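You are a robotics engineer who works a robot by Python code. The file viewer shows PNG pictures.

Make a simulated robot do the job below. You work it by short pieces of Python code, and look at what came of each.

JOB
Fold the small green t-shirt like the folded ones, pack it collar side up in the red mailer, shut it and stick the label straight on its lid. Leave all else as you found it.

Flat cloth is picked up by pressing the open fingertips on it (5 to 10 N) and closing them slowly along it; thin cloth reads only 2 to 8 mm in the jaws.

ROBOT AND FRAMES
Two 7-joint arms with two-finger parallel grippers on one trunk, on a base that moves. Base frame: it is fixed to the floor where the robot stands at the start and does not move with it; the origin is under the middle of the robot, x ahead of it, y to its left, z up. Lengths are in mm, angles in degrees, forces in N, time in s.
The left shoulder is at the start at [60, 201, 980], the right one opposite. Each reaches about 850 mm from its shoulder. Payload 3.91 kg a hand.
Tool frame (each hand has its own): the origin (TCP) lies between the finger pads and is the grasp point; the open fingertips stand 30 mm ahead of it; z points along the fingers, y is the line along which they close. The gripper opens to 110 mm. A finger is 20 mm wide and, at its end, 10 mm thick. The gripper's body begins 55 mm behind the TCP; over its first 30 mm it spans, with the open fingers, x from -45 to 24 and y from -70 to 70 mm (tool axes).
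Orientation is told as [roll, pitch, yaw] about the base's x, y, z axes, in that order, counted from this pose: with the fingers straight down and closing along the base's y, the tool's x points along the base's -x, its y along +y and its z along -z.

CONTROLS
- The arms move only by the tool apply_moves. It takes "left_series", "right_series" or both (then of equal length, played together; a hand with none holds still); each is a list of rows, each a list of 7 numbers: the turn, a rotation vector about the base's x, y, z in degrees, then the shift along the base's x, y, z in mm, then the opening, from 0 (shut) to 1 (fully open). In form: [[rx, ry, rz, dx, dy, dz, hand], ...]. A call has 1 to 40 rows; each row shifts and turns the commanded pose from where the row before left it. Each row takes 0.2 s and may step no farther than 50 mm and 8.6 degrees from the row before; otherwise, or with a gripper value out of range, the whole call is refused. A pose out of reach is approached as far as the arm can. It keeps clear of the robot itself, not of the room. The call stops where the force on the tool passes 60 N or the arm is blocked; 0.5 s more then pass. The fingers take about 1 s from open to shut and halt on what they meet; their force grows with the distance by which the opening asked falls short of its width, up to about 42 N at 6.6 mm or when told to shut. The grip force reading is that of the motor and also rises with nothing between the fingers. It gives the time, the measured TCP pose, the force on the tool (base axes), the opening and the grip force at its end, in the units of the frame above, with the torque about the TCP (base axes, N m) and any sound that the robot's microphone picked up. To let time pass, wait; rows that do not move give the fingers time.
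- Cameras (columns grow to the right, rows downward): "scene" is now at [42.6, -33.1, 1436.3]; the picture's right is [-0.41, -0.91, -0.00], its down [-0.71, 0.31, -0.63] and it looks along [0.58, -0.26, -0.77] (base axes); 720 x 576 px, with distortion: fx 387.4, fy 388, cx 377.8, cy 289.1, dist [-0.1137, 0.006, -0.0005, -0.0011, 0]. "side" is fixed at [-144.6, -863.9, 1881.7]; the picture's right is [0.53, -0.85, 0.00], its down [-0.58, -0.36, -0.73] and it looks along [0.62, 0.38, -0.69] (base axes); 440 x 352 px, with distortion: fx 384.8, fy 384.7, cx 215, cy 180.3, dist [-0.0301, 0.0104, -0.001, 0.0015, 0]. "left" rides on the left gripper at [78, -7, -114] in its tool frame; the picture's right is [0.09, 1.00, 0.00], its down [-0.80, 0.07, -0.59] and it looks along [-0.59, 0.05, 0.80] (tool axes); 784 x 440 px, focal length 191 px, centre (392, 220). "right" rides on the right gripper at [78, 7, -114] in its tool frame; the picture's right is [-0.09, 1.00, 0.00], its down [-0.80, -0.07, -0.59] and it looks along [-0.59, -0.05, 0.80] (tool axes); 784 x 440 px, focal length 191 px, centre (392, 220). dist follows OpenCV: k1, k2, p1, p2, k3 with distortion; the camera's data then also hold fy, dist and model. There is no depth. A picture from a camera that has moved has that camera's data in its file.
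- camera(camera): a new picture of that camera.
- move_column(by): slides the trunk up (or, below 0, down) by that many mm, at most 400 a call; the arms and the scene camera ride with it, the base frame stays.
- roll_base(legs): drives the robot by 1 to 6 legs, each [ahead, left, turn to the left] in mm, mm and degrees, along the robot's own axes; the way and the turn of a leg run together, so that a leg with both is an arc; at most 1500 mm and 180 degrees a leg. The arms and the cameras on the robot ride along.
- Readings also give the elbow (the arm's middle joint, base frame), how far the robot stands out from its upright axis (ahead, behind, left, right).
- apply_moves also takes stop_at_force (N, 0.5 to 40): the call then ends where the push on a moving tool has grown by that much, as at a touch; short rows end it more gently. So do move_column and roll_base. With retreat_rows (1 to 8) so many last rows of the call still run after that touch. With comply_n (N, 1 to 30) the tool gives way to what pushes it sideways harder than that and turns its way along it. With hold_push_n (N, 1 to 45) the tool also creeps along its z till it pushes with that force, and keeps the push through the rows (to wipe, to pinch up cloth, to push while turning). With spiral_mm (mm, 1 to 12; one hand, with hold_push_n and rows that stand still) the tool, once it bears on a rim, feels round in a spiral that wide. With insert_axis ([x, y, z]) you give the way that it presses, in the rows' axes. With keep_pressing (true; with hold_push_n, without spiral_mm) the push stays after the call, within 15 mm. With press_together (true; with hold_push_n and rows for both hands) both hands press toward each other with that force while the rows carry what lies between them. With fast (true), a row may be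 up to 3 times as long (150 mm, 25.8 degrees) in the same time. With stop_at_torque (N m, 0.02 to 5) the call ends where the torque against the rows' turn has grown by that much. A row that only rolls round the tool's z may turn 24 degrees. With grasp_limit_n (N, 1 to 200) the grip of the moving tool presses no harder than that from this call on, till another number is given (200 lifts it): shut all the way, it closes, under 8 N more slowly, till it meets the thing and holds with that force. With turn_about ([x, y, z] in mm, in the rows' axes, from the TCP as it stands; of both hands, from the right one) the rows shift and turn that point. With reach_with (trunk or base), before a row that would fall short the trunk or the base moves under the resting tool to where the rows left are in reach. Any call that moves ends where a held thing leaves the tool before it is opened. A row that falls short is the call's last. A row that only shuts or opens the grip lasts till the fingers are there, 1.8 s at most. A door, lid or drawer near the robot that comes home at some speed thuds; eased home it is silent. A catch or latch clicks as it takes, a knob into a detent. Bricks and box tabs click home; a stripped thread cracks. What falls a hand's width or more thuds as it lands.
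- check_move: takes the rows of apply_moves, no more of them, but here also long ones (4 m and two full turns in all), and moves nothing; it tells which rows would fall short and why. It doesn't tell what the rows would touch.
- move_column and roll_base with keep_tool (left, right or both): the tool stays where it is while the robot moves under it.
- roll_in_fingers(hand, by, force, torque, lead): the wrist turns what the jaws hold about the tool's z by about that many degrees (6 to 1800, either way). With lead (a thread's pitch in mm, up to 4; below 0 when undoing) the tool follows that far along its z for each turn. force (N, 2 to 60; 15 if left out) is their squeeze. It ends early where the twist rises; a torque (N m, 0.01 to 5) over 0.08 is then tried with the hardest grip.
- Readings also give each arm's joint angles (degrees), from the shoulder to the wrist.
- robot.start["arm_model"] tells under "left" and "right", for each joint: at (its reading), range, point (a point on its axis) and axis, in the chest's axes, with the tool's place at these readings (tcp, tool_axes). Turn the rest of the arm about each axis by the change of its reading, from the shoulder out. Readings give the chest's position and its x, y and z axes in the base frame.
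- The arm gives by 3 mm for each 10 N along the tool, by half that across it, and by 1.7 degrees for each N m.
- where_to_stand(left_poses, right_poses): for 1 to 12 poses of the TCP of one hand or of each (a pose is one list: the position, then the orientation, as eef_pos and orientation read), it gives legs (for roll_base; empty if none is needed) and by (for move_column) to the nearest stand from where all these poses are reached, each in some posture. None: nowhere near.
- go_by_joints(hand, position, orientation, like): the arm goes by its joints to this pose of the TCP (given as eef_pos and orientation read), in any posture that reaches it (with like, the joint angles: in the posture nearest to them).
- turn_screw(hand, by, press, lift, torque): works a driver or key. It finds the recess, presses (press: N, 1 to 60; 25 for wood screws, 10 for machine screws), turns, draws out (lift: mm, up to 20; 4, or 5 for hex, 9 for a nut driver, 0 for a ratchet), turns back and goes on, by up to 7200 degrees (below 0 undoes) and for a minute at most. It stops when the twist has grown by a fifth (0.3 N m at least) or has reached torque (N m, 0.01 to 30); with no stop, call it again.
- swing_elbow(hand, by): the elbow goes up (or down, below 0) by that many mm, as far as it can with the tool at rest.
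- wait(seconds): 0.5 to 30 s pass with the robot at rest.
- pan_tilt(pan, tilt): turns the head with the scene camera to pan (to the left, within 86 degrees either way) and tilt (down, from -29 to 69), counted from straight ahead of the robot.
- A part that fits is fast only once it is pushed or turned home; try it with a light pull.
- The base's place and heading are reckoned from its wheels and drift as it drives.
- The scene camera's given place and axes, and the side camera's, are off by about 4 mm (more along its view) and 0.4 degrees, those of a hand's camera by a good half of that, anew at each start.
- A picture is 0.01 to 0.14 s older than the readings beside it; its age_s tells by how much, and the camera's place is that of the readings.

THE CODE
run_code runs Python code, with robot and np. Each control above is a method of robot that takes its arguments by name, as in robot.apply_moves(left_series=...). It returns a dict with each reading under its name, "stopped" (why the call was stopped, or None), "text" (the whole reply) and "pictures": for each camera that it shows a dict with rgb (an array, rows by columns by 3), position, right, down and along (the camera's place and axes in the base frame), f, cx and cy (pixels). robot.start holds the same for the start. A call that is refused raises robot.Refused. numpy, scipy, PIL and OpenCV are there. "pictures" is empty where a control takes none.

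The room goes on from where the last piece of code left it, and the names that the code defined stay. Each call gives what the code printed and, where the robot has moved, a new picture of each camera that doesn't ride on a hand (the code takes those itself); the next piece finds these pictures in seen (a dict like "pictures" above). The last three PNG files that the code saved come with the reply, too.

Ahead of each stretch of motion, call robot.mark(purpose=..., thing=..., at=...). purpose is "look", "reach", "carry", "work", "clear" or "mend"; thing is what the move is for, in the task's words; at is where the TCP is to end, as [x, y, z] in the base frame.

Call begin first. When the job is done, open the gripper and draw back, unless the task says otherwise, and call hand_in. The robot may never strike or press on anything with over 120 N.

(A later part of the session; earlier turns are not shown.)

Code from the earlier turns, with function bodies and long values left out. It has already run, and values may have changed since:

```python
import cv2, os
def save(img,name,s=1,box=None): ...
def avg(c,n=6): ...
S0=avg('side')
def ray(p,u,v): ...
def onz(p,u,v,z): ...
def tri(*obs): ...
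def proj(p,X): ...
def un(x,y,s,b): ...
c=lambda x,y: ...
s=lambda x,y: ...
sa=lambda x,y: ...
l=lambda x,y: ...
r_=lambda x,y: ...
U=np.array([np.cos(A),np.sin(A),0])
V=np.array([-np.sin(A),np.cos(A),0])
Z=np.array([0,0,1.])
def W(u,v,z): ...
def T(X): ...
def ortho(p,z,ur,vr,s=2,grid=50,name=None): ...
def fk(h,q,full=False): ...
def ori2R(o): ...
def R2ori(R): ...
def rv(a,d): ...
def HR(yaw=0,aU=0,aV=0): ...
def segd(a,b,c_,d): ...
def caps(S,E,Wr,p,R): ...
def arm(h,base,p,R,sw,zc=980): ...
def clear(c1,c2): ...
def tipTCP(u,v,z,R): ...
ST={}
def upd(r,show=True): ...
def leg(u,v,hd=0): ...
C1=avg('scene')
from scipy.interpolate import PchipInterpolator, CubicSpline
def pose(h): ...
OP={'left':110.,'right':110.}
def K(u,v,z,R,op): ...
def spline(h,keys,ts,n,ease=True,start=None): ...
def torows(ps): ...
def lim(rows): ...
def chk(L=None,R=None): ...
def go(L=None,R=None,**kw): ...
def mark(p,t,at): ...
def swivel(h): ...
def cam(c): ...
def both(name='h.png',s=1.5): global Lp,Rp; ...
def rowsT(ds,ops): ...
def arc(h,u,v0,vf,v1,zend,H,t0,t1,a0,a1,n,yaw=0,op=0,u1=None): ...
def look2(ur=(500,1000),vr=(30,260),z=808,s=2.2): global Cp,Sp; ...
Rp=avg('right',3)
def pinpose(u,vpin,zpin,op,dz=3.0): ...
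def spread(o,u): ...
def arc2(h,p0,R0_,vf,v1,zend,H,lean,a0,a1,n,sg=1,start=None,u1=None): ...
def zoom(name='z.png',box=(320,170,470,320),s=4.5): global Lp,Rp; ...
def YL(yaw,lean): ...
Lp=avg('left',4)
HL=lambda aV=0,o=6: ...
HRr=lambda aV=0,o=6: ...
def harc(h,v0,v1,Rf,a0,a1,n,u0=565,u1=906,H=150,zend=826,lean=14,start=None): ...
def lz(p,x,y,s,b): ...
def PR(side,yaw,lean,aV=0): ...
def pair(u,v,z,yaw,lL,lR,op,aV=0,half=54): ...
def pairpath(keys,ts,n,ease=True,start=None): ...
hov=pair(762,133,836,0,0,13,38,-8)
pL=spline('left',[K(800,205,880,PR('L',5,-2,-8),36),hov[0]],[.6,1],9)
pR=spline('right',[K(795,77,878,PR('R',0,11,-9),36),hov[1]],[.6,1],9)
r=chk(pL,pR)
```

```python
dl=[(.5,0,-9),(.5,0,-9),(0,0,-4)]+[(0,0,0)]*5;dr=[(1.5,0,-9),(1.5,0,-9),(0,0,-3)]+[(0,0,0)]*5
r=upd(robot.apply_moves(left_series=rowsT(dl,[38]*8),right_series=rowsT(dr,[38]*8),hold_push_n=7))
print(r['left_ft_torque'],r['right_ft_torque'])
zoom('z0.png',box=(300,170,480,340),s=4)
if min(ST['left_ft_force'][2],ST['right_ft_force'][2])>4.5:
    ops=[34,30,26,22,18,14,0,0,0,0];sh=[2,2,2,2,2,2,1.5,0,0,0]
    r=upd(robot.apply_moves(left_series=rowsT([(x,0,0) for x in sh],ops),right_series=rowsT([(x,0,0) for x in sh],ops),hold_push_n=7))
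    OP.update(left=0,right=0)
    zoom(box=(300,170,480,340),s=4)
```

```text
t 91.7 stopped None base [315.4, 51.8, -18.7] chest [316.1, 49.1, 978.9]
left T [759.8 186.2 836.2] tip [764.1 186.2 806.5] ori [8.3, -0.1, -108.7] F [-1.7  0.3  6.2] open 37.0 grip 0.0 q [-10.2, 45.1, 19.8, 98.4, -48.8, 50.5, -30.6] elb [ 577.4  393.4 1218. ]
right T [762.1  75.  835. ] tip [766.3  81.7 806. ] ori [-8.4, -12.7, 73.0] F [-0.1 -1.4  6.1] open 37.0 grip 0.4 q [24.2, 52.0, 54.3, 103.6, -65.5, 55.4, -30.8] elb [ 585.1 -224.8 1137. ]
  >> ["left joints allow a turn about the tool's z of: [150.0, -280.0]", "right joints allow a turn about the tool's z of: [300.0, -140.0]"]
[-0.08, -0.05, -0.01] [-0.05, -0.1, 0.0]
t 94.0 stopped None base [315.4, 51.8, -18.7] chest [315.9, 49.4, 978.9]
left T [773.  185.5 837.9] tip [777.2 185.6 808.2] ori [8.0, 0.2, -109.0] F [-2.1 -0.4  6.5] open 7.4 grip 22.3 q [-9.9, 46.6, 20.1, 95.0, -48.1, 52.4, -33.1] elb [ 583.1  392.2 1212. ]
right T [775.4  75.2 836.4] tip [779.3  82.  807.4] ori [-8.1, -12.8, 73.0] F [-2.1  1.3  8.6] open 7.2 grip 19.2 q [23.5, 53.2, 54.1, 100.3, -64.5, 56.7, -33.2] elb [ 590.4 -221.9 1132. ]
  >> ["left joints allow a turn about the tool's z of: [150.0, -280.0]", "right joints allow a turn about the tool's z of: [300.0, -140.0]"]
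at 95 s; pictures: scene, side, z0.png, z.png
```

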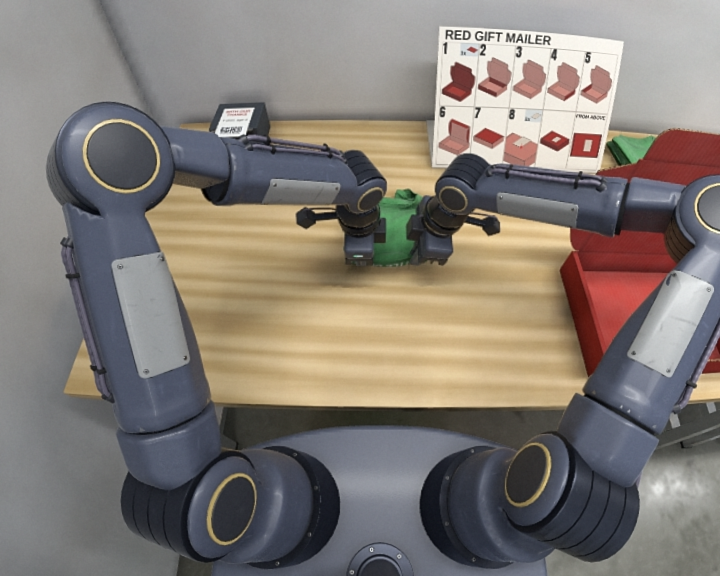

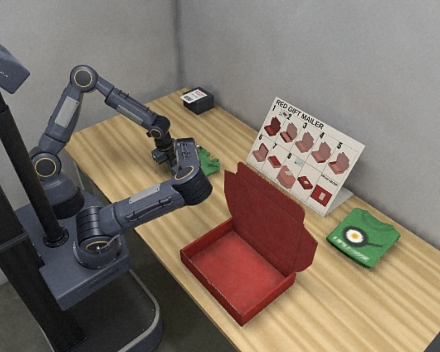

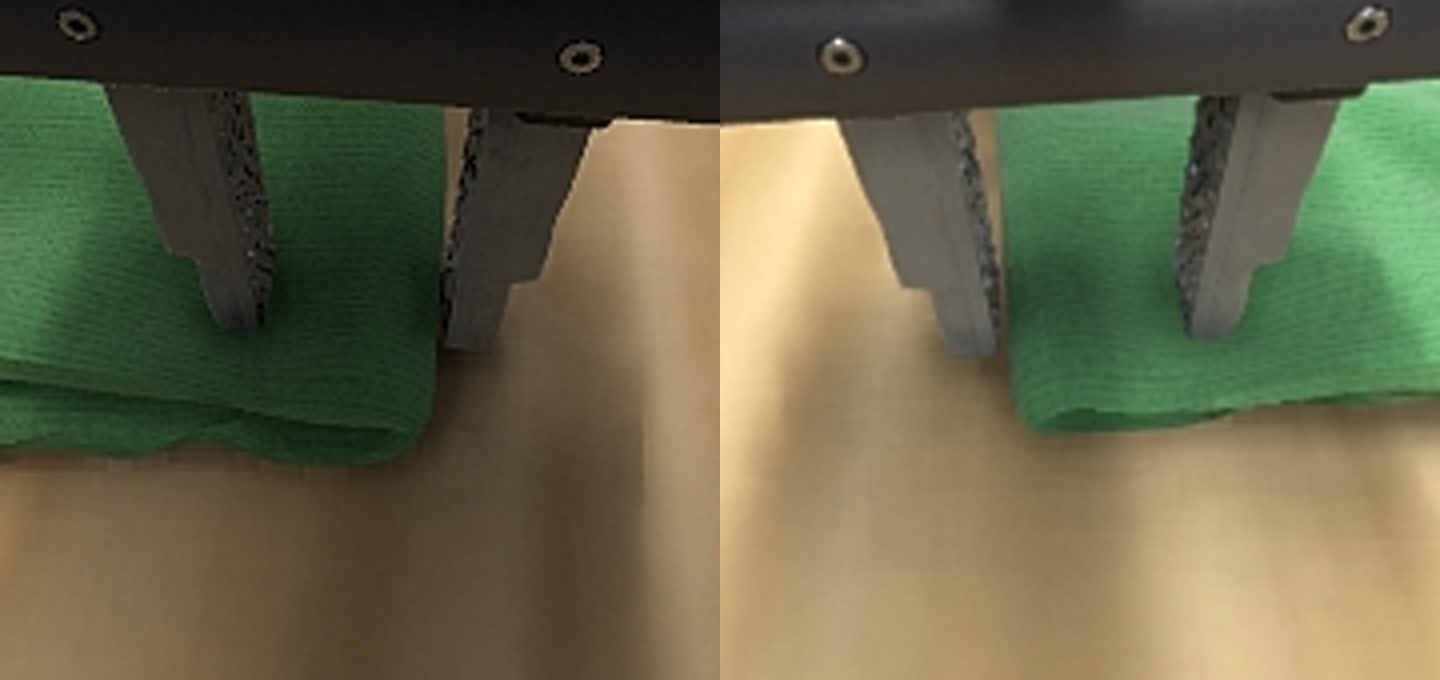

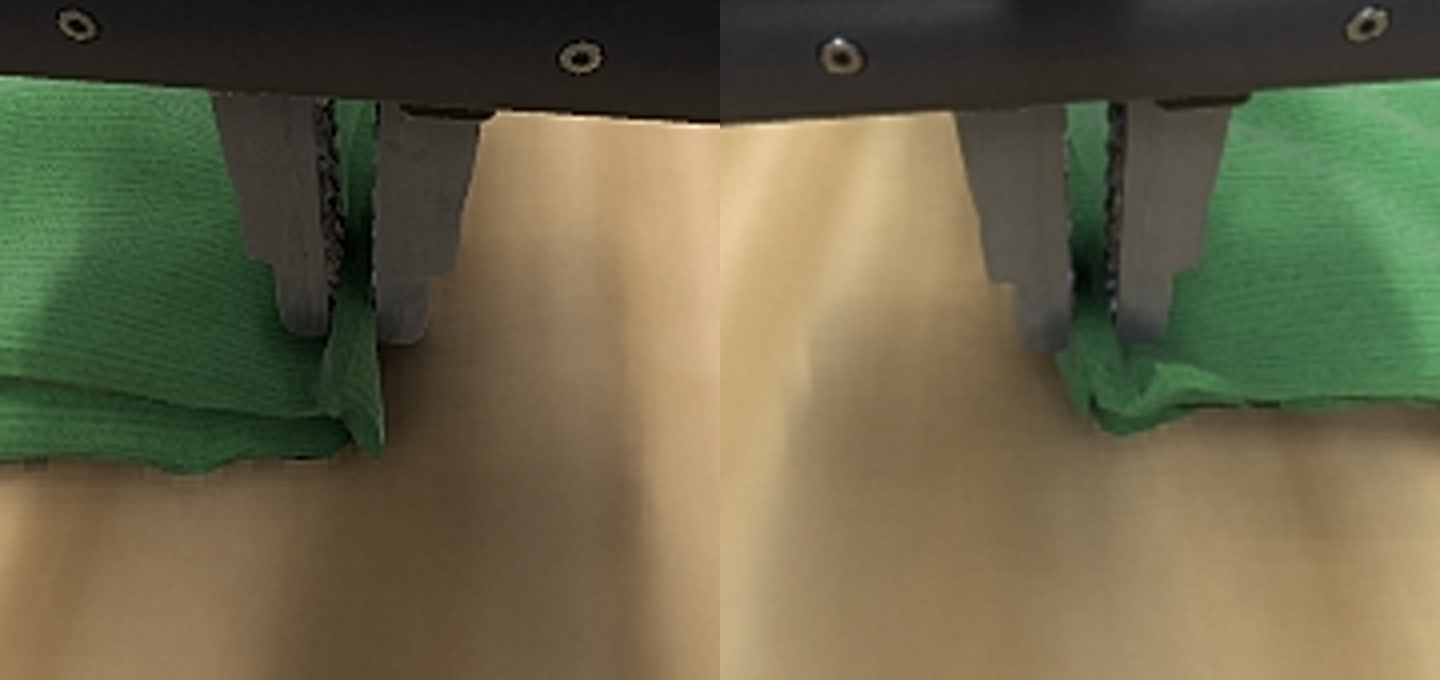

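```python
L_,R_=pairpath([(778,133.5,808,0,0,13,0,-8),(815,133.5,920,0,2,15,0,-5),(820,138,1010,0,6,19,0,-2),(800,148,1060,-8,10,23,0,0)],[.42,.78,1],16)
r=chk(L_,R_)
if 'every row' in r['text']:
    mark('carry','small green t-shirt',tipTCP(594,-438,824,PR('R',-90,40)))
    go(L_,R_);both();Cp=avg('scene',3);Sp=avg('side',3)
    save(np.hstack([cv2.resize(Cp['rgb'][90:330,290:490],None,fx=3.5,fy=3.5,interpolation=cv2.INTER_CUBIC),cv2.resize(Sp['rgb'][80:200,140:240],None,fx=7,fy=7,interpolation=cv2.INTER_CUBIC)]),'o.png')
```

```text
L (np.float64(21.9), np.float64(3.6))
R (np.float64(21.8), np.float64(3.6))
every row is in reach
t 102.8 stopped None base [315.5, 51.8, -18.7] chest [317.0, 48.9, 979.6]
left T [ 807.8  196.5 1086.9] tip [ 808.5  201.5 1057.3] ori [0.0, 9.7, -116.8] F [-0.5 -1.7 -0.1] open 7.0 grip 19.2 q [-21.3, 44.0, 23.6, 51.5, -40.4, 104.5, -61.0] elb [ 560.   354.7 1237. ]
right T [ 791.6   82.6 1084.4] tip [ 793.3   94.1 1056.7] ori [0.0, -22.8, 62.9] F [ 1.   1.8 -1.5] open 6.8 grip 17.6 q [17.0, 41.2, 68.1, 71.1, -38.1, 86.6, -38.1] elb [ 555.1 -199.1 1197. ]
  >> ["left joints allow a turn about the tool's z of: [120.0, -250.0]", "right joints allow a turn about the tool's z of: [230.0, -150.0]"]
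at 104 s; pictures: scene, side, h.png, o.png
```

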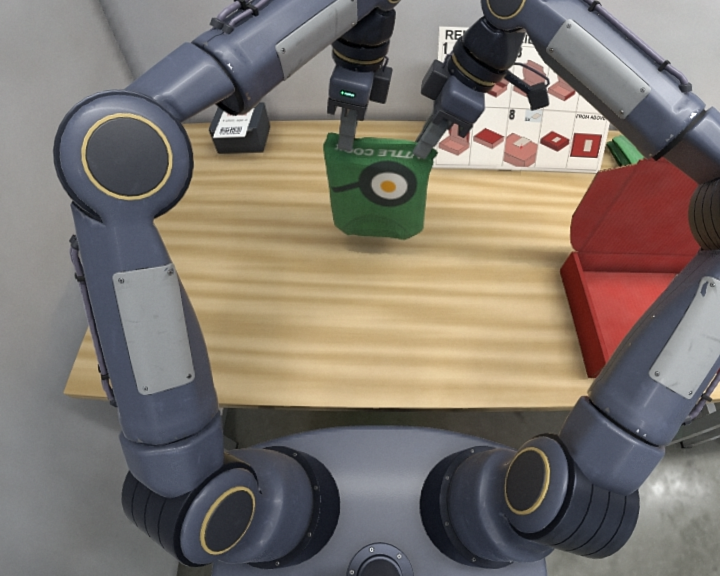

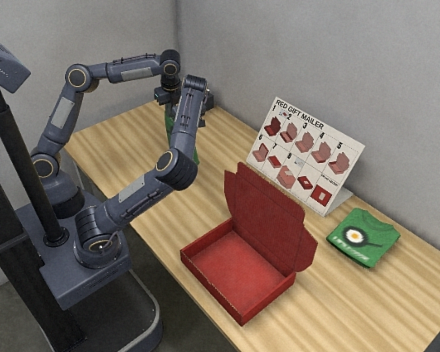

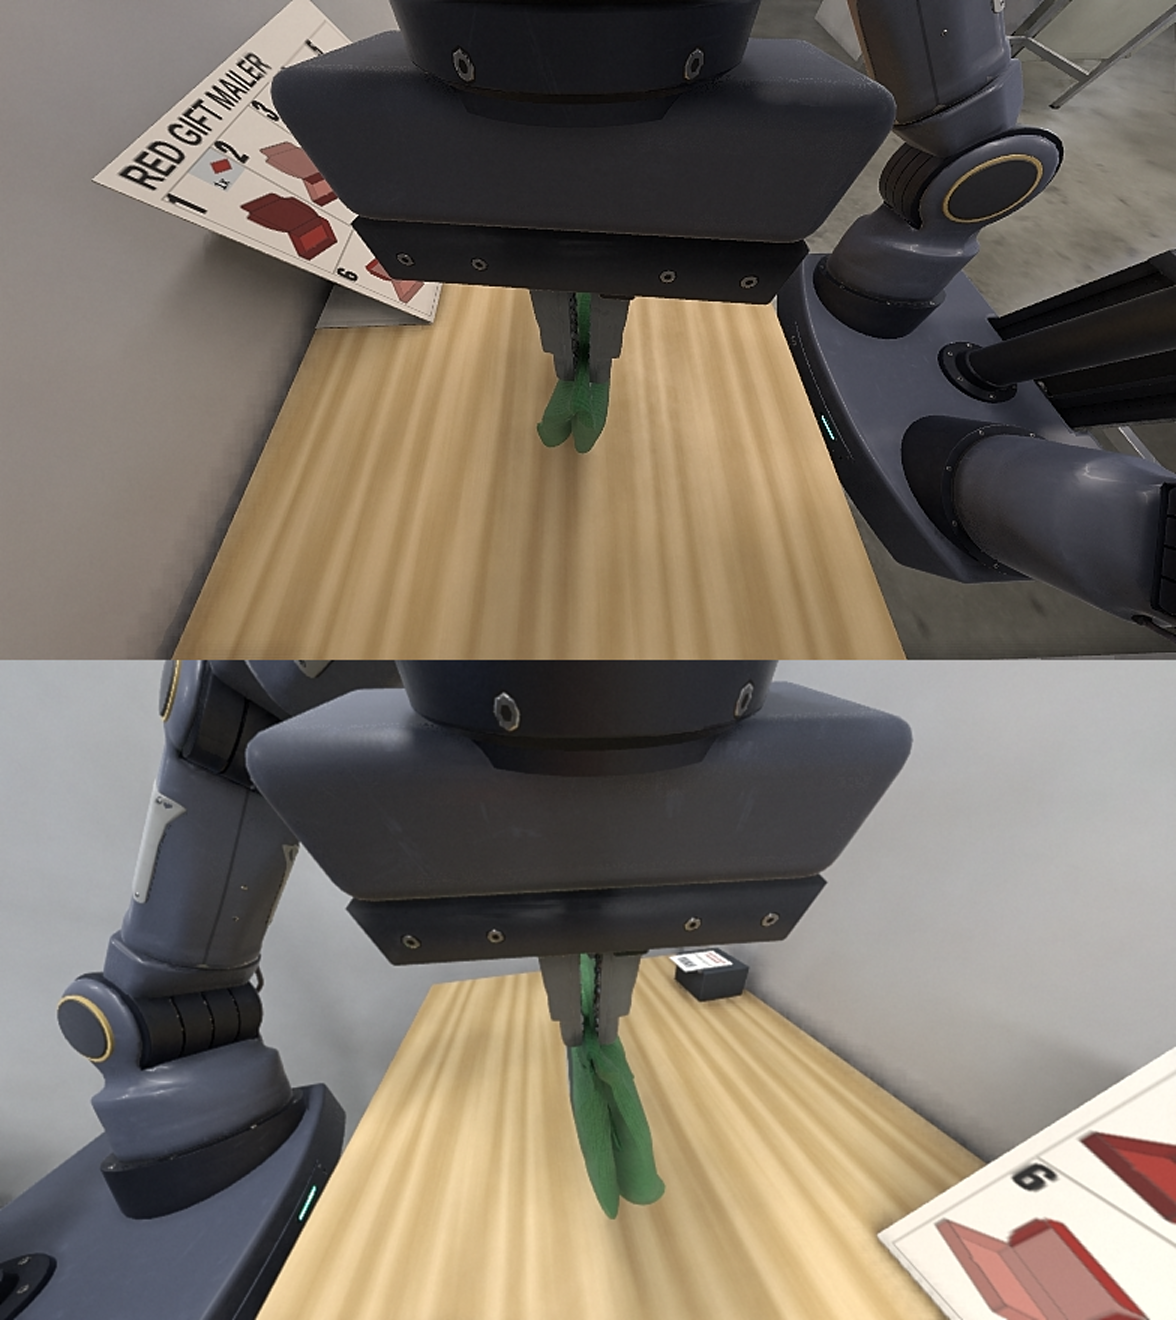

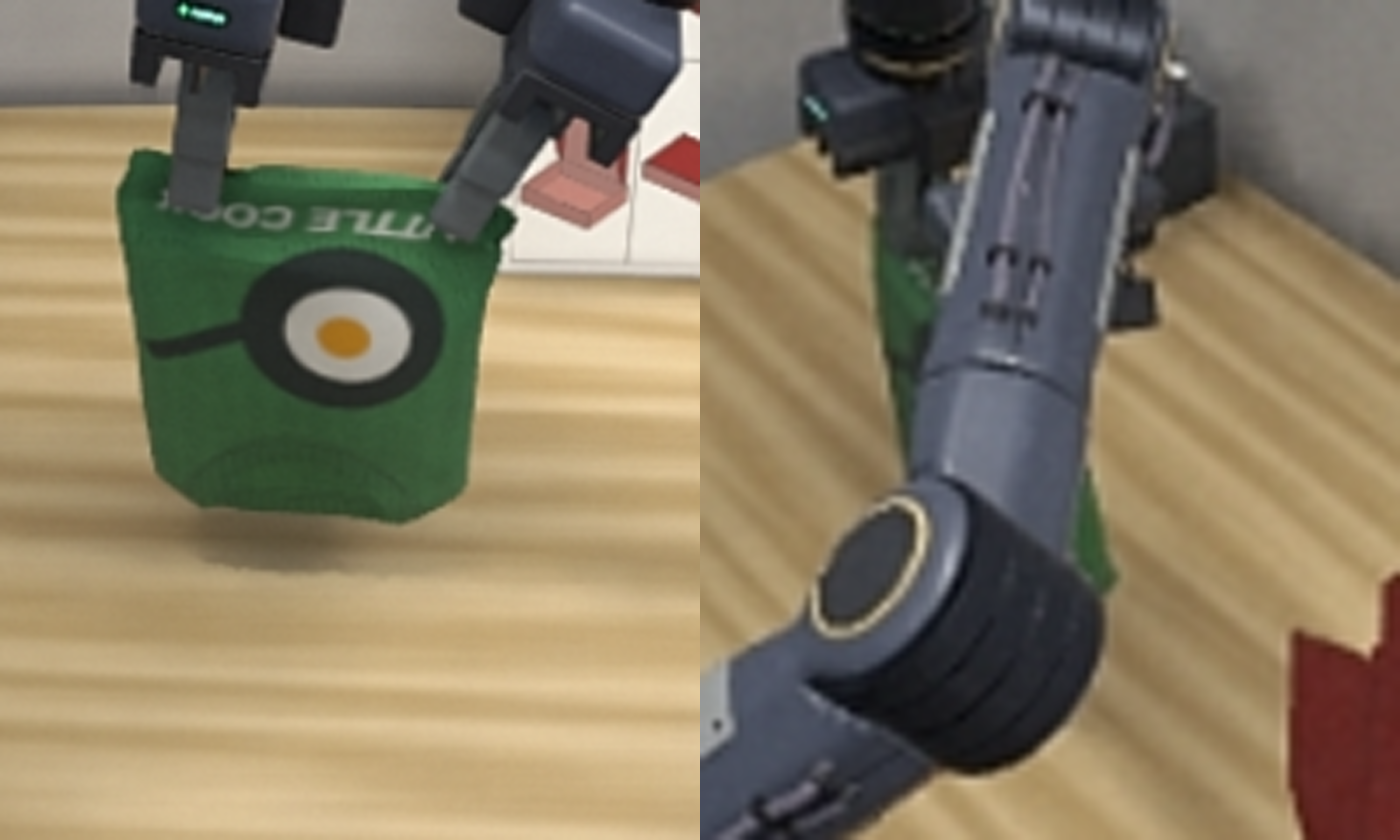

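```python
Cp=avg('scene',3)
print({k:ST[k] for k in ('time_s','left_eef_pos','right_eef_pos','left_opening','right_opening')})
# hanging length: intersect the collar tips' rays with the hanging plane
def onplane(p,x,y,P0,n):
    o,d=ray(p,x,y);return o+d*((P0-o)@n)/(d@n)
nrm=rv(Z,-8)@U
for nm,(x,y) in dict(tipR=(402,522),tipL=(203,506),shL=(155,470),shR=(466,492),topL=(135,152),topR=(515,212),yolk=(344,338)).items():
    print(nm,T(onplane(Cp,*un(x,y,3.5,(290,90)),W(801,148,1057),nrm)))
save(np.hstack([ortho(C1,866,(490,800),(-440,-170),2.5,grid=20),ortho(S0,866,(490,800),(-560,-170),2.5,grid=20)]),'o.png')
import functools
_pair=pair
def pair(u,v,z,yaw,lL,lR,op,aV=0,half=52): return _pair(u,v,z,yaw,lL,lR,op,aV,half)
L_,R_=pairpath([(801,148,1057,-8,10,23,0,0),(760,180,1085,-50,18,32,0,0),(722,200,1095,-90,25,40,0,0)],[.5,1],16)
r=chk(L_,R_)
```

```text
{'time_s': 102.8, 'left_eef_pos': [827.8, -77.2, 1086.9], 'right_eef_pos': [775.4, -179.6, 1084.4], 'left_opening': 7.0, 'right_opening': 6.8}
tipR [794.   98.2 852.4]
tipL [809.4 207.4 847.6]
shL [812.8 231.8 873.7]
shR [789.5  66.5 882.7]
topL [ 811.3  221.4 1075.4]
topR [ 789.    62.9 1062.2]
yolk [798.8 132.4 981.8]
L (np.float64(6.2), np.float64(6.4))
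R (np.float64(15.5), np.float64(6.4))
every row is in reach
at 104 s; pictures: scene, side, o.png
```

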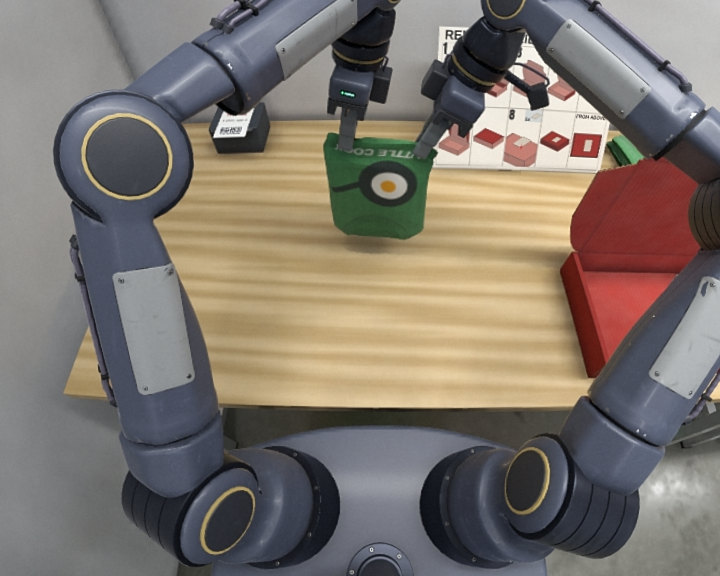

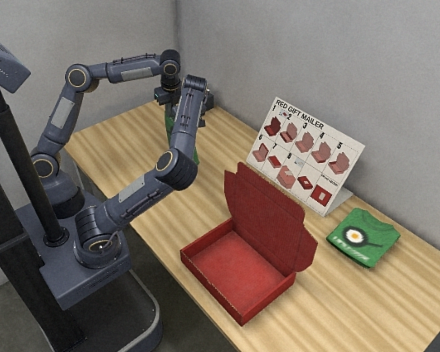

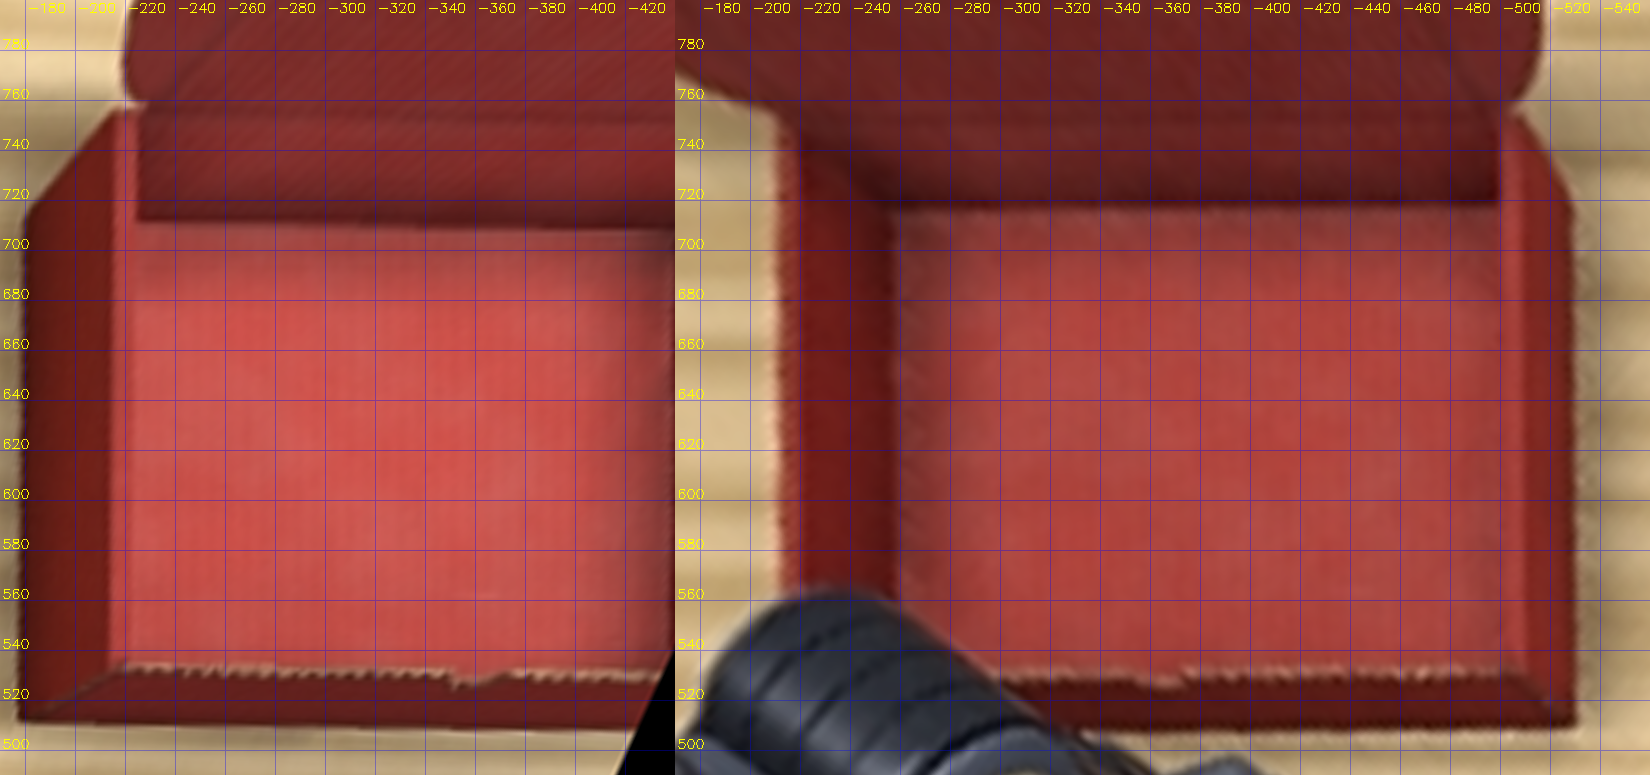

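```python
L_,R_=pairpath([(801,148,1057,-8,10,23,0,0),(757,180,1088,-50,18,32,0,0),(714,196,1100,-90,25,40,0,0)],[.5,1],16)
mark('carry','small green t-shirt',tipTCP(594,-455,824,PR('R',-90,40)))
r=go(L_,R_)
if r['stopped'] is None and ST['left_opening']>4 and ST['right_opening']>4:
    lg=leg(200,-290,0);print(lg)
    r=upd(robot.roll_base(legs=[lg]));print(T([*ST['robot x, y, heading'][:2],0]))
    both();Cp=avg('scene',3)
    ortho(Cp,866,(480,820),(-560,-160),2.5,grid=20,name='o.png')
```

```text
t 108.1 stopped None base [315.4, 51.8, -18.7] chest [316.4, 49.7, 979.0]
left T [ 753.1  197.4 1127.2] tip [ 765.7  197.5 1100. ] ori [-0.1, 25.0, 160.9] F [-1.2  0.  -0.1] open 6.6 grip 18.2 q [-9.5, 22.7, 41.2, 82.1, -47.1, 80.6, -128.4] elb [ 470.   437.9 1279. ]
right T [ 642.5  195.5 1122.5] tip [ 661.9  195.5 1099.6] ori [-0.2, -40.3, -18.9] F [ 0.4 -0.3 -2.5] open 6.1 grip 14.6 q [-23.6, 21.8, 51.2, 98.9, -61.8, 82.4, 84.1] elb [ 457.1 -111.2 1291. ]
  >> ["left joints allow a turn about the tool's z of: [50.0, -310.0]", "right joints allow a turn about the tool's z of: [90.0, -160.0]"]
[-82.50821104781927, -441.4480697227334, -0.3000000000000007]
t 111.2 stopped None base [91.3, -345.8, -19.6] chest [92.4, -345.4, 979.0]
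left T [ 670.1 -253.9 1126.9] tip [ 682.7 -254.  1099.7] ori [-0.1, 25.0, 160.4] F [-0.9  0.  -0.2] open 6.6 grip 17.8 q [-9.5, 22.8, 41.2, 82.2, -47.2, 80.7, -128.3] elb [ 389.7  -10.7 1279. ]
right T [ 560.  -254.  1122.5] tip [ 579.4 -254.3 1099.6] ori [-0.2, -40.2, -19.4] F [ 0.5 -0.2 -2.3] open 6.1 grip 13.9 q [-23.6, 21.8, 51.2, 98.8, -61.8, 82.4, 84.0] elb [ 371.7 -560.5 1291. ]
[ 198.9 -297.2    0. ]
at 113 s; pictures: scene, side, h.png, o.png
```

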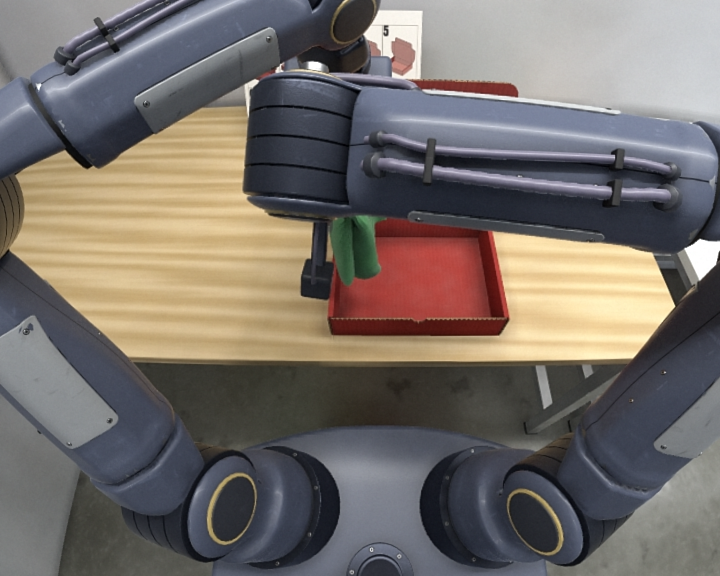

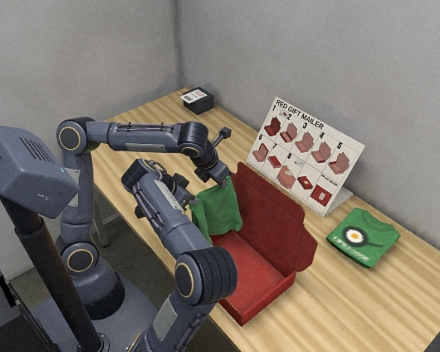

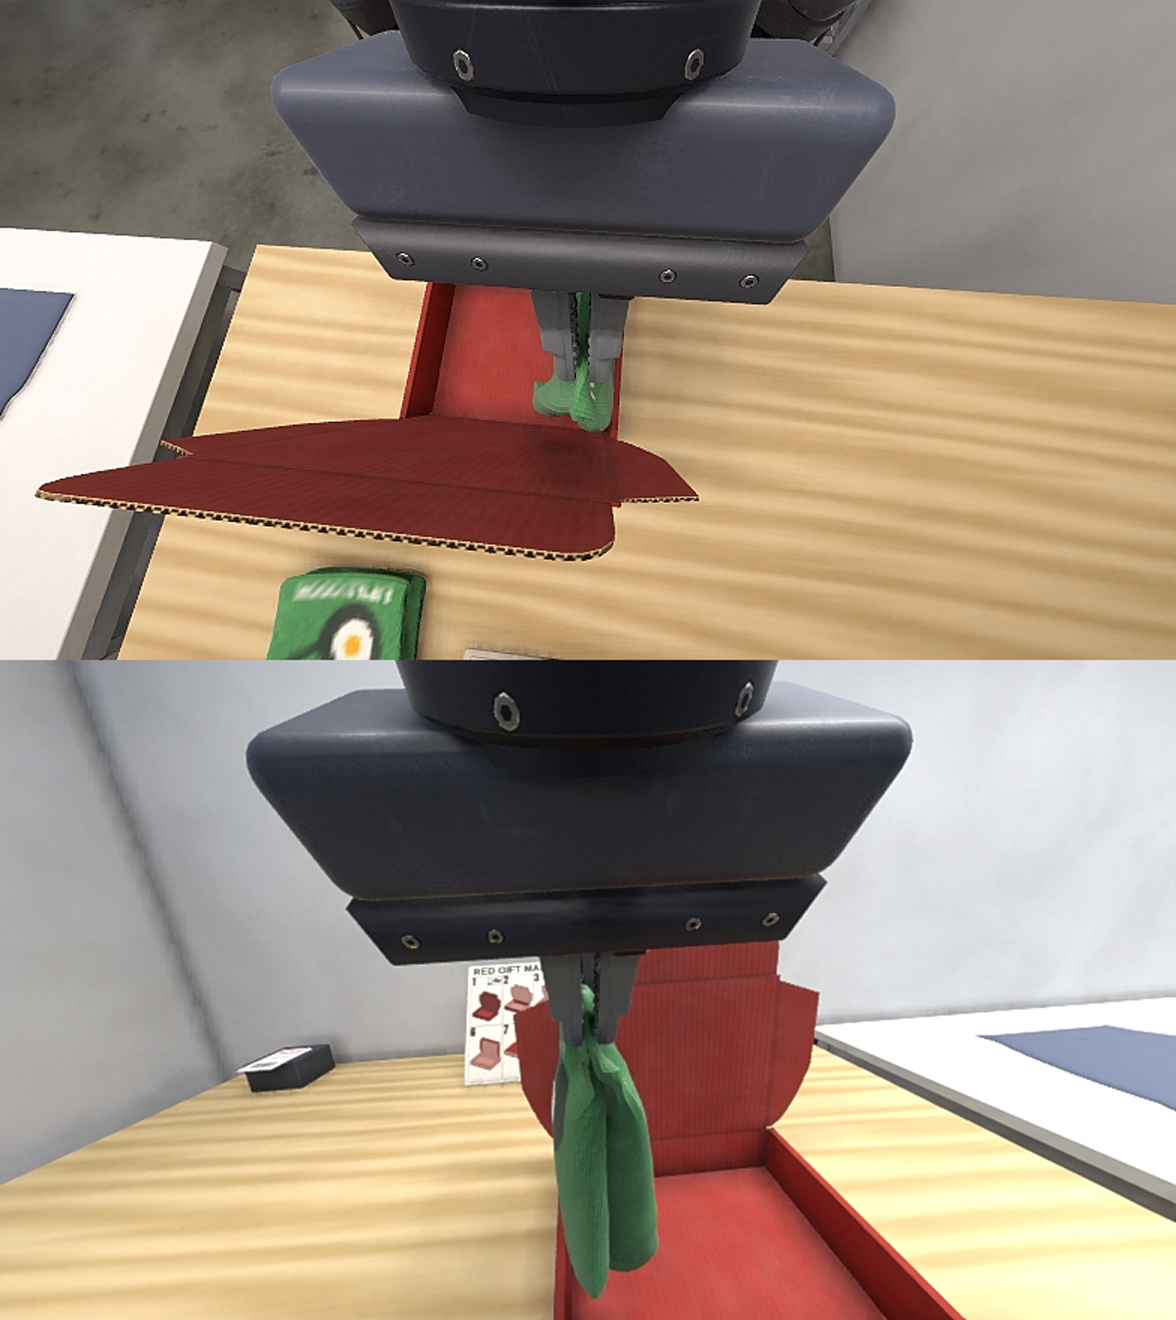

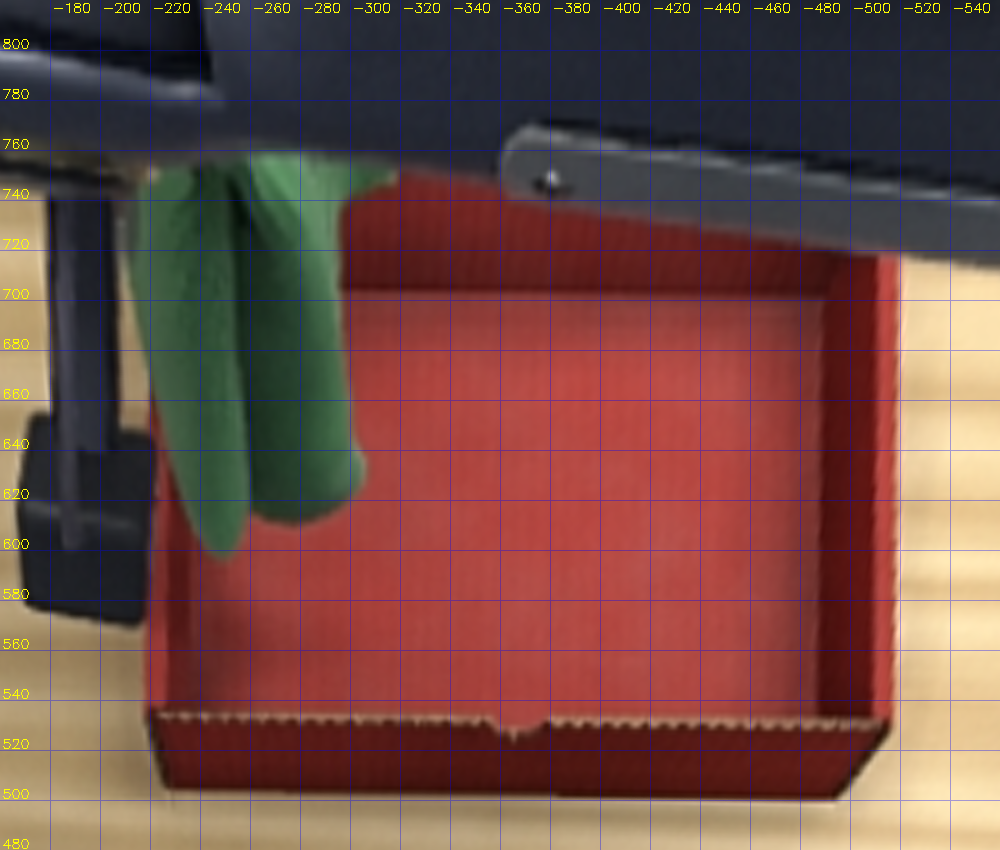

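```python
LpB=avg('left',3);RpB=avg('right',3);CpB=Cp;SpB=avg('side',4)
save(np.rot90(LpB['rgb'],2),'a.png',3,(0,170,500,440))
save(np.rot90(RpB['rgb'],2),'b.png',4.5,(320,170,660,440))
```

```text
at 113 s; pictures: a.png, b.png
```

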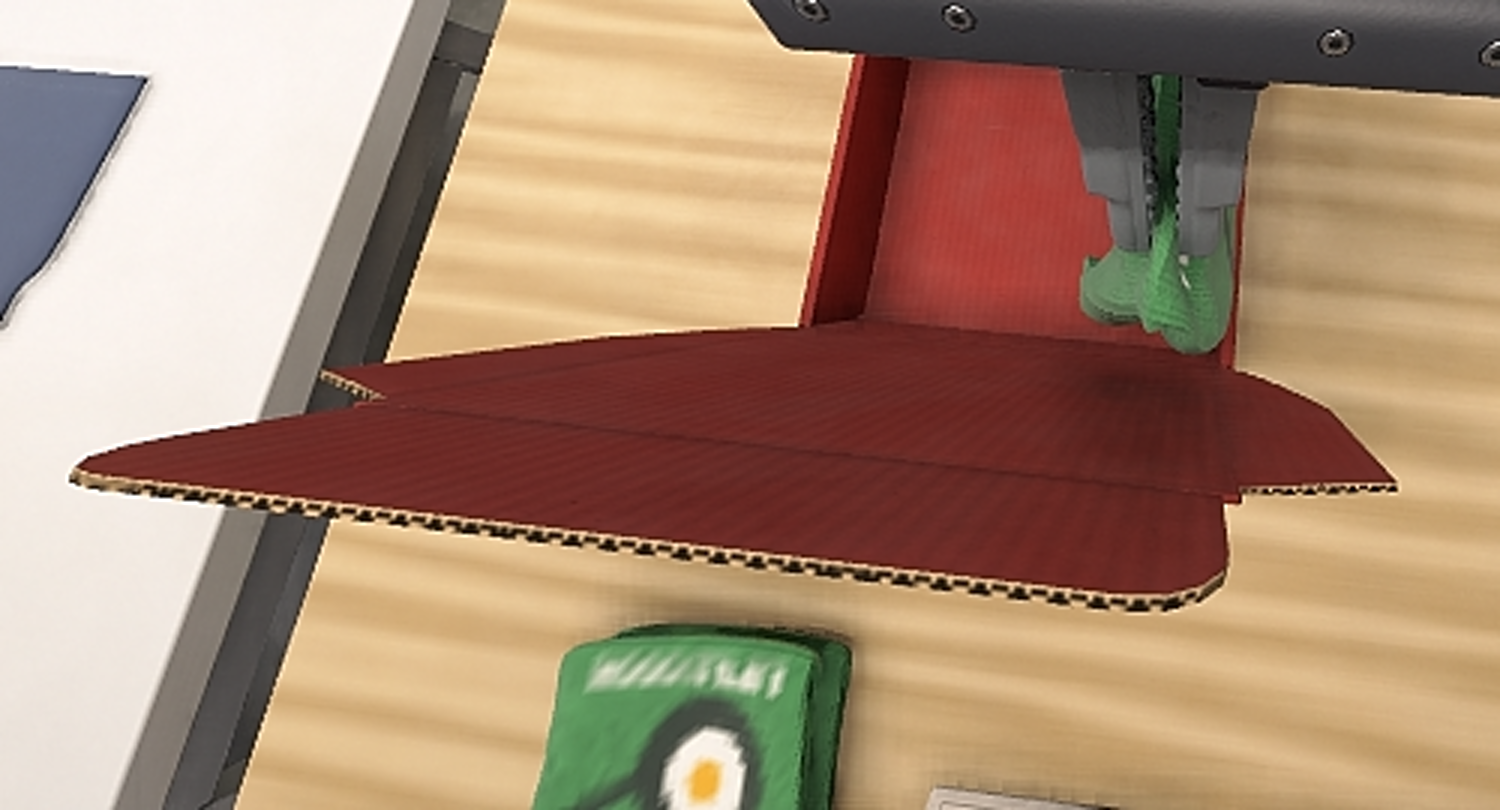

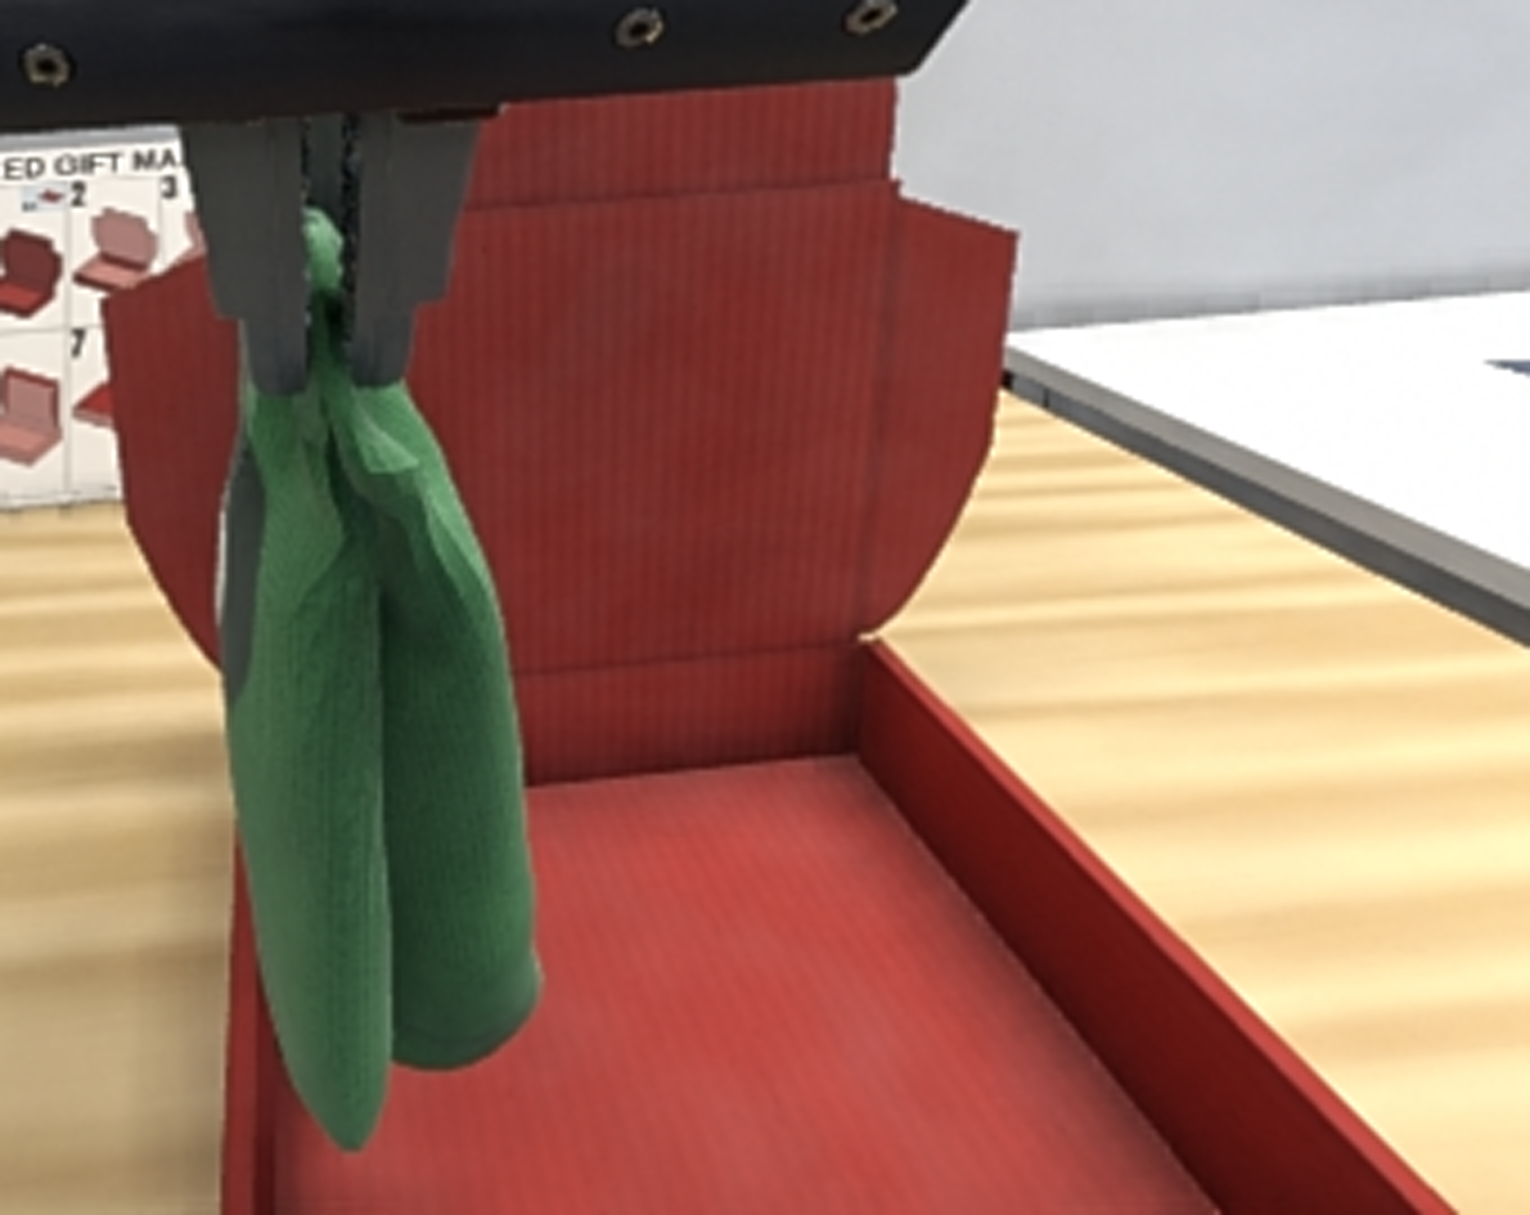

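```python
la=lambda x,y:lz(LpB,x,y,3,(0,170));rb=lambda x,y:lz(RpB,x,y,4.5,(320,170))
for n,o in dict(earR=[la(322,372),rb(1017,233)],earL=[la(1398,484),rb(102,298)],lidTR=[la(357,404),rb(901,180)],floorBR=[la(864,318),rb(857,755)],wallBR=[la(801,326),rb(878,640)]).items():
    X,e=tri(*o);print(n,T(X),e)
for n,(x,y) in dict(lidTL=(1240,499),flapL=(1160,603),flapR=(90,481)).items():
    print(n,[T(onz(*la(x,y),z)) for z in (1083,1145)])
print('left wall in',T(onz(*rb(253,1200),866)),T(onz(*rb(218,1200),866)),'right',T(onz(*rb(1415,1200),866)),T(onz(*rb(1445,1200),866)),T(onz(*rb(1205,1200),803)))
keys=[(631,-254,1100,-90,25,40,0,0),(645,-251,1040,-90,25,38,0,0),(645,-256,1010,-90,25,38,0,0),(645,-290,985,-90,25,38,0,0),(644,-420,862,-90,25,38,0,0),(644,-456,826,-90,25,38,0,0)]
L_,R_=pairpath(keys,[.18,.28,.42,.86,1],26);r=chk(L_,R_)
```

```text
earR [ 752.4 -556.2 1057.4] [0.4, 0.4]
earL [ 758.5 -177.8 1056.6] [0.5, 0.5]
lidTR [ 753.3 -503.3 1083.1] [0.2, 0.2]
floorBR [ 752.5 -508.3  800.8] [1.8, 1.8]
wallBR [ 752.8 -514.1  864.6] [0.6, 0.6]
lidTL [array([ 757.7, -230.6, 1083. ]), array([ 735.5, -236.3, 1145. ])]
flapL [array([ 785.6, -251.4, 1083. ]), array([ 753.9, -250. , 1145. ])]
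flapR [array([ 781.5, -581.5, 1083. ]), array([ 751.1, -466.8, 1145. ])]
left wall in [ 587.  -224.3  866. ] [ 587.9 -215.3  866. ] right [ 556.9 -506.5  866. ] [ 556.2 -513.4  866. ] [ 591.1 -503.3  803. ]
L (np.float64(18.3), np.float64(0.6))
R (np.float64(18.3), np.float64(0.7))
every row is in reach
at 113 s; pictures: scene, side
```

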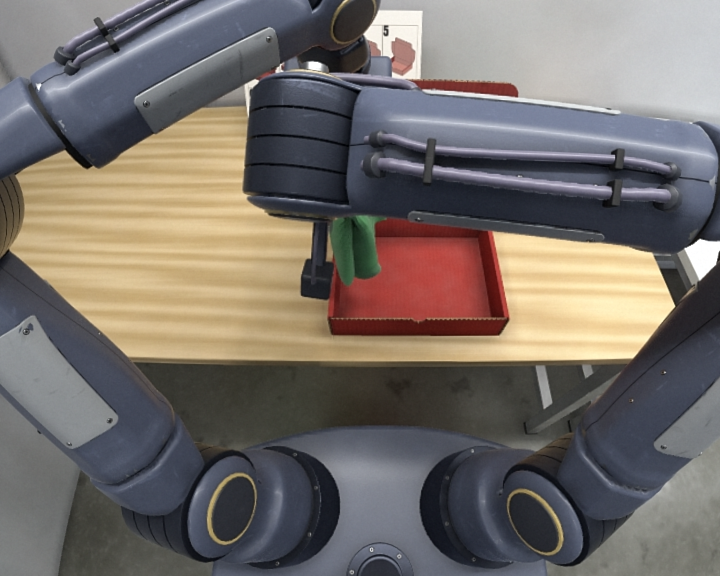

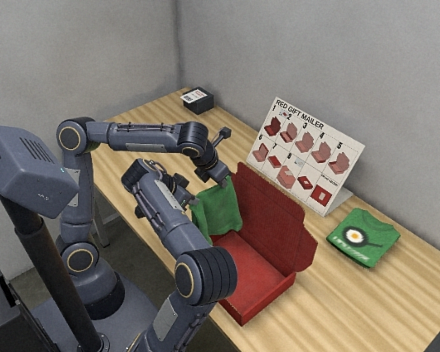

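```python
keys=[(631,-254,1100,-90,25,40,0,0),(645,-251,1045,-90,25,38,0,0),(645,-255,1014,-90,25,38,0,0),(645,-288,988,-90,25,38,0,0),(645,-335,948,-90,25,38,0,0)]
L_,R_=pairpath(keys,[.28,.45,.7,1],15)
go(L_,R_);both();Cp=avg('scene',2)
save(Cp['rgb'],'o.png',4,(300,170,540,350))
```

```text
t 116.2 stopped None base [91.4, -345.7, -19.6] chest [92.3, -346.1, 979.0]
left T [ 683.7 -335.5  975. ] tip [ 696.3 -335.4  947.8] ori [-0.1, 24.8, 161.0] F [-0.9  0.1  0. ] open 6.6 grip 18.2 q [-17.3, 38.9, 33.4, 92.2, -60.0, 64.7, -107.4] elb [ 463.   -66.9 1248. ]
right T [ 574.5 -336.1  971.6] tip [ 593.1 -335.9  948. ] ori [0.4, -38.2, -19.1] F [ 0.5 -0.2 -1.8] open 6.1 grip 14.5 q [-8.4, 18.2, 44.8, 126.6, -73.3, 56.1, 96.1] elb [ 360.4 -595.1 1286. ]
  >> ["left joints allow a turn about the tool's z of: [70.0, -330.0]", "right joints allow a turn about the tool's z of: [80.0, -160.0]"]
at 116 s; pictures: scene, side, h.png, o.png
```

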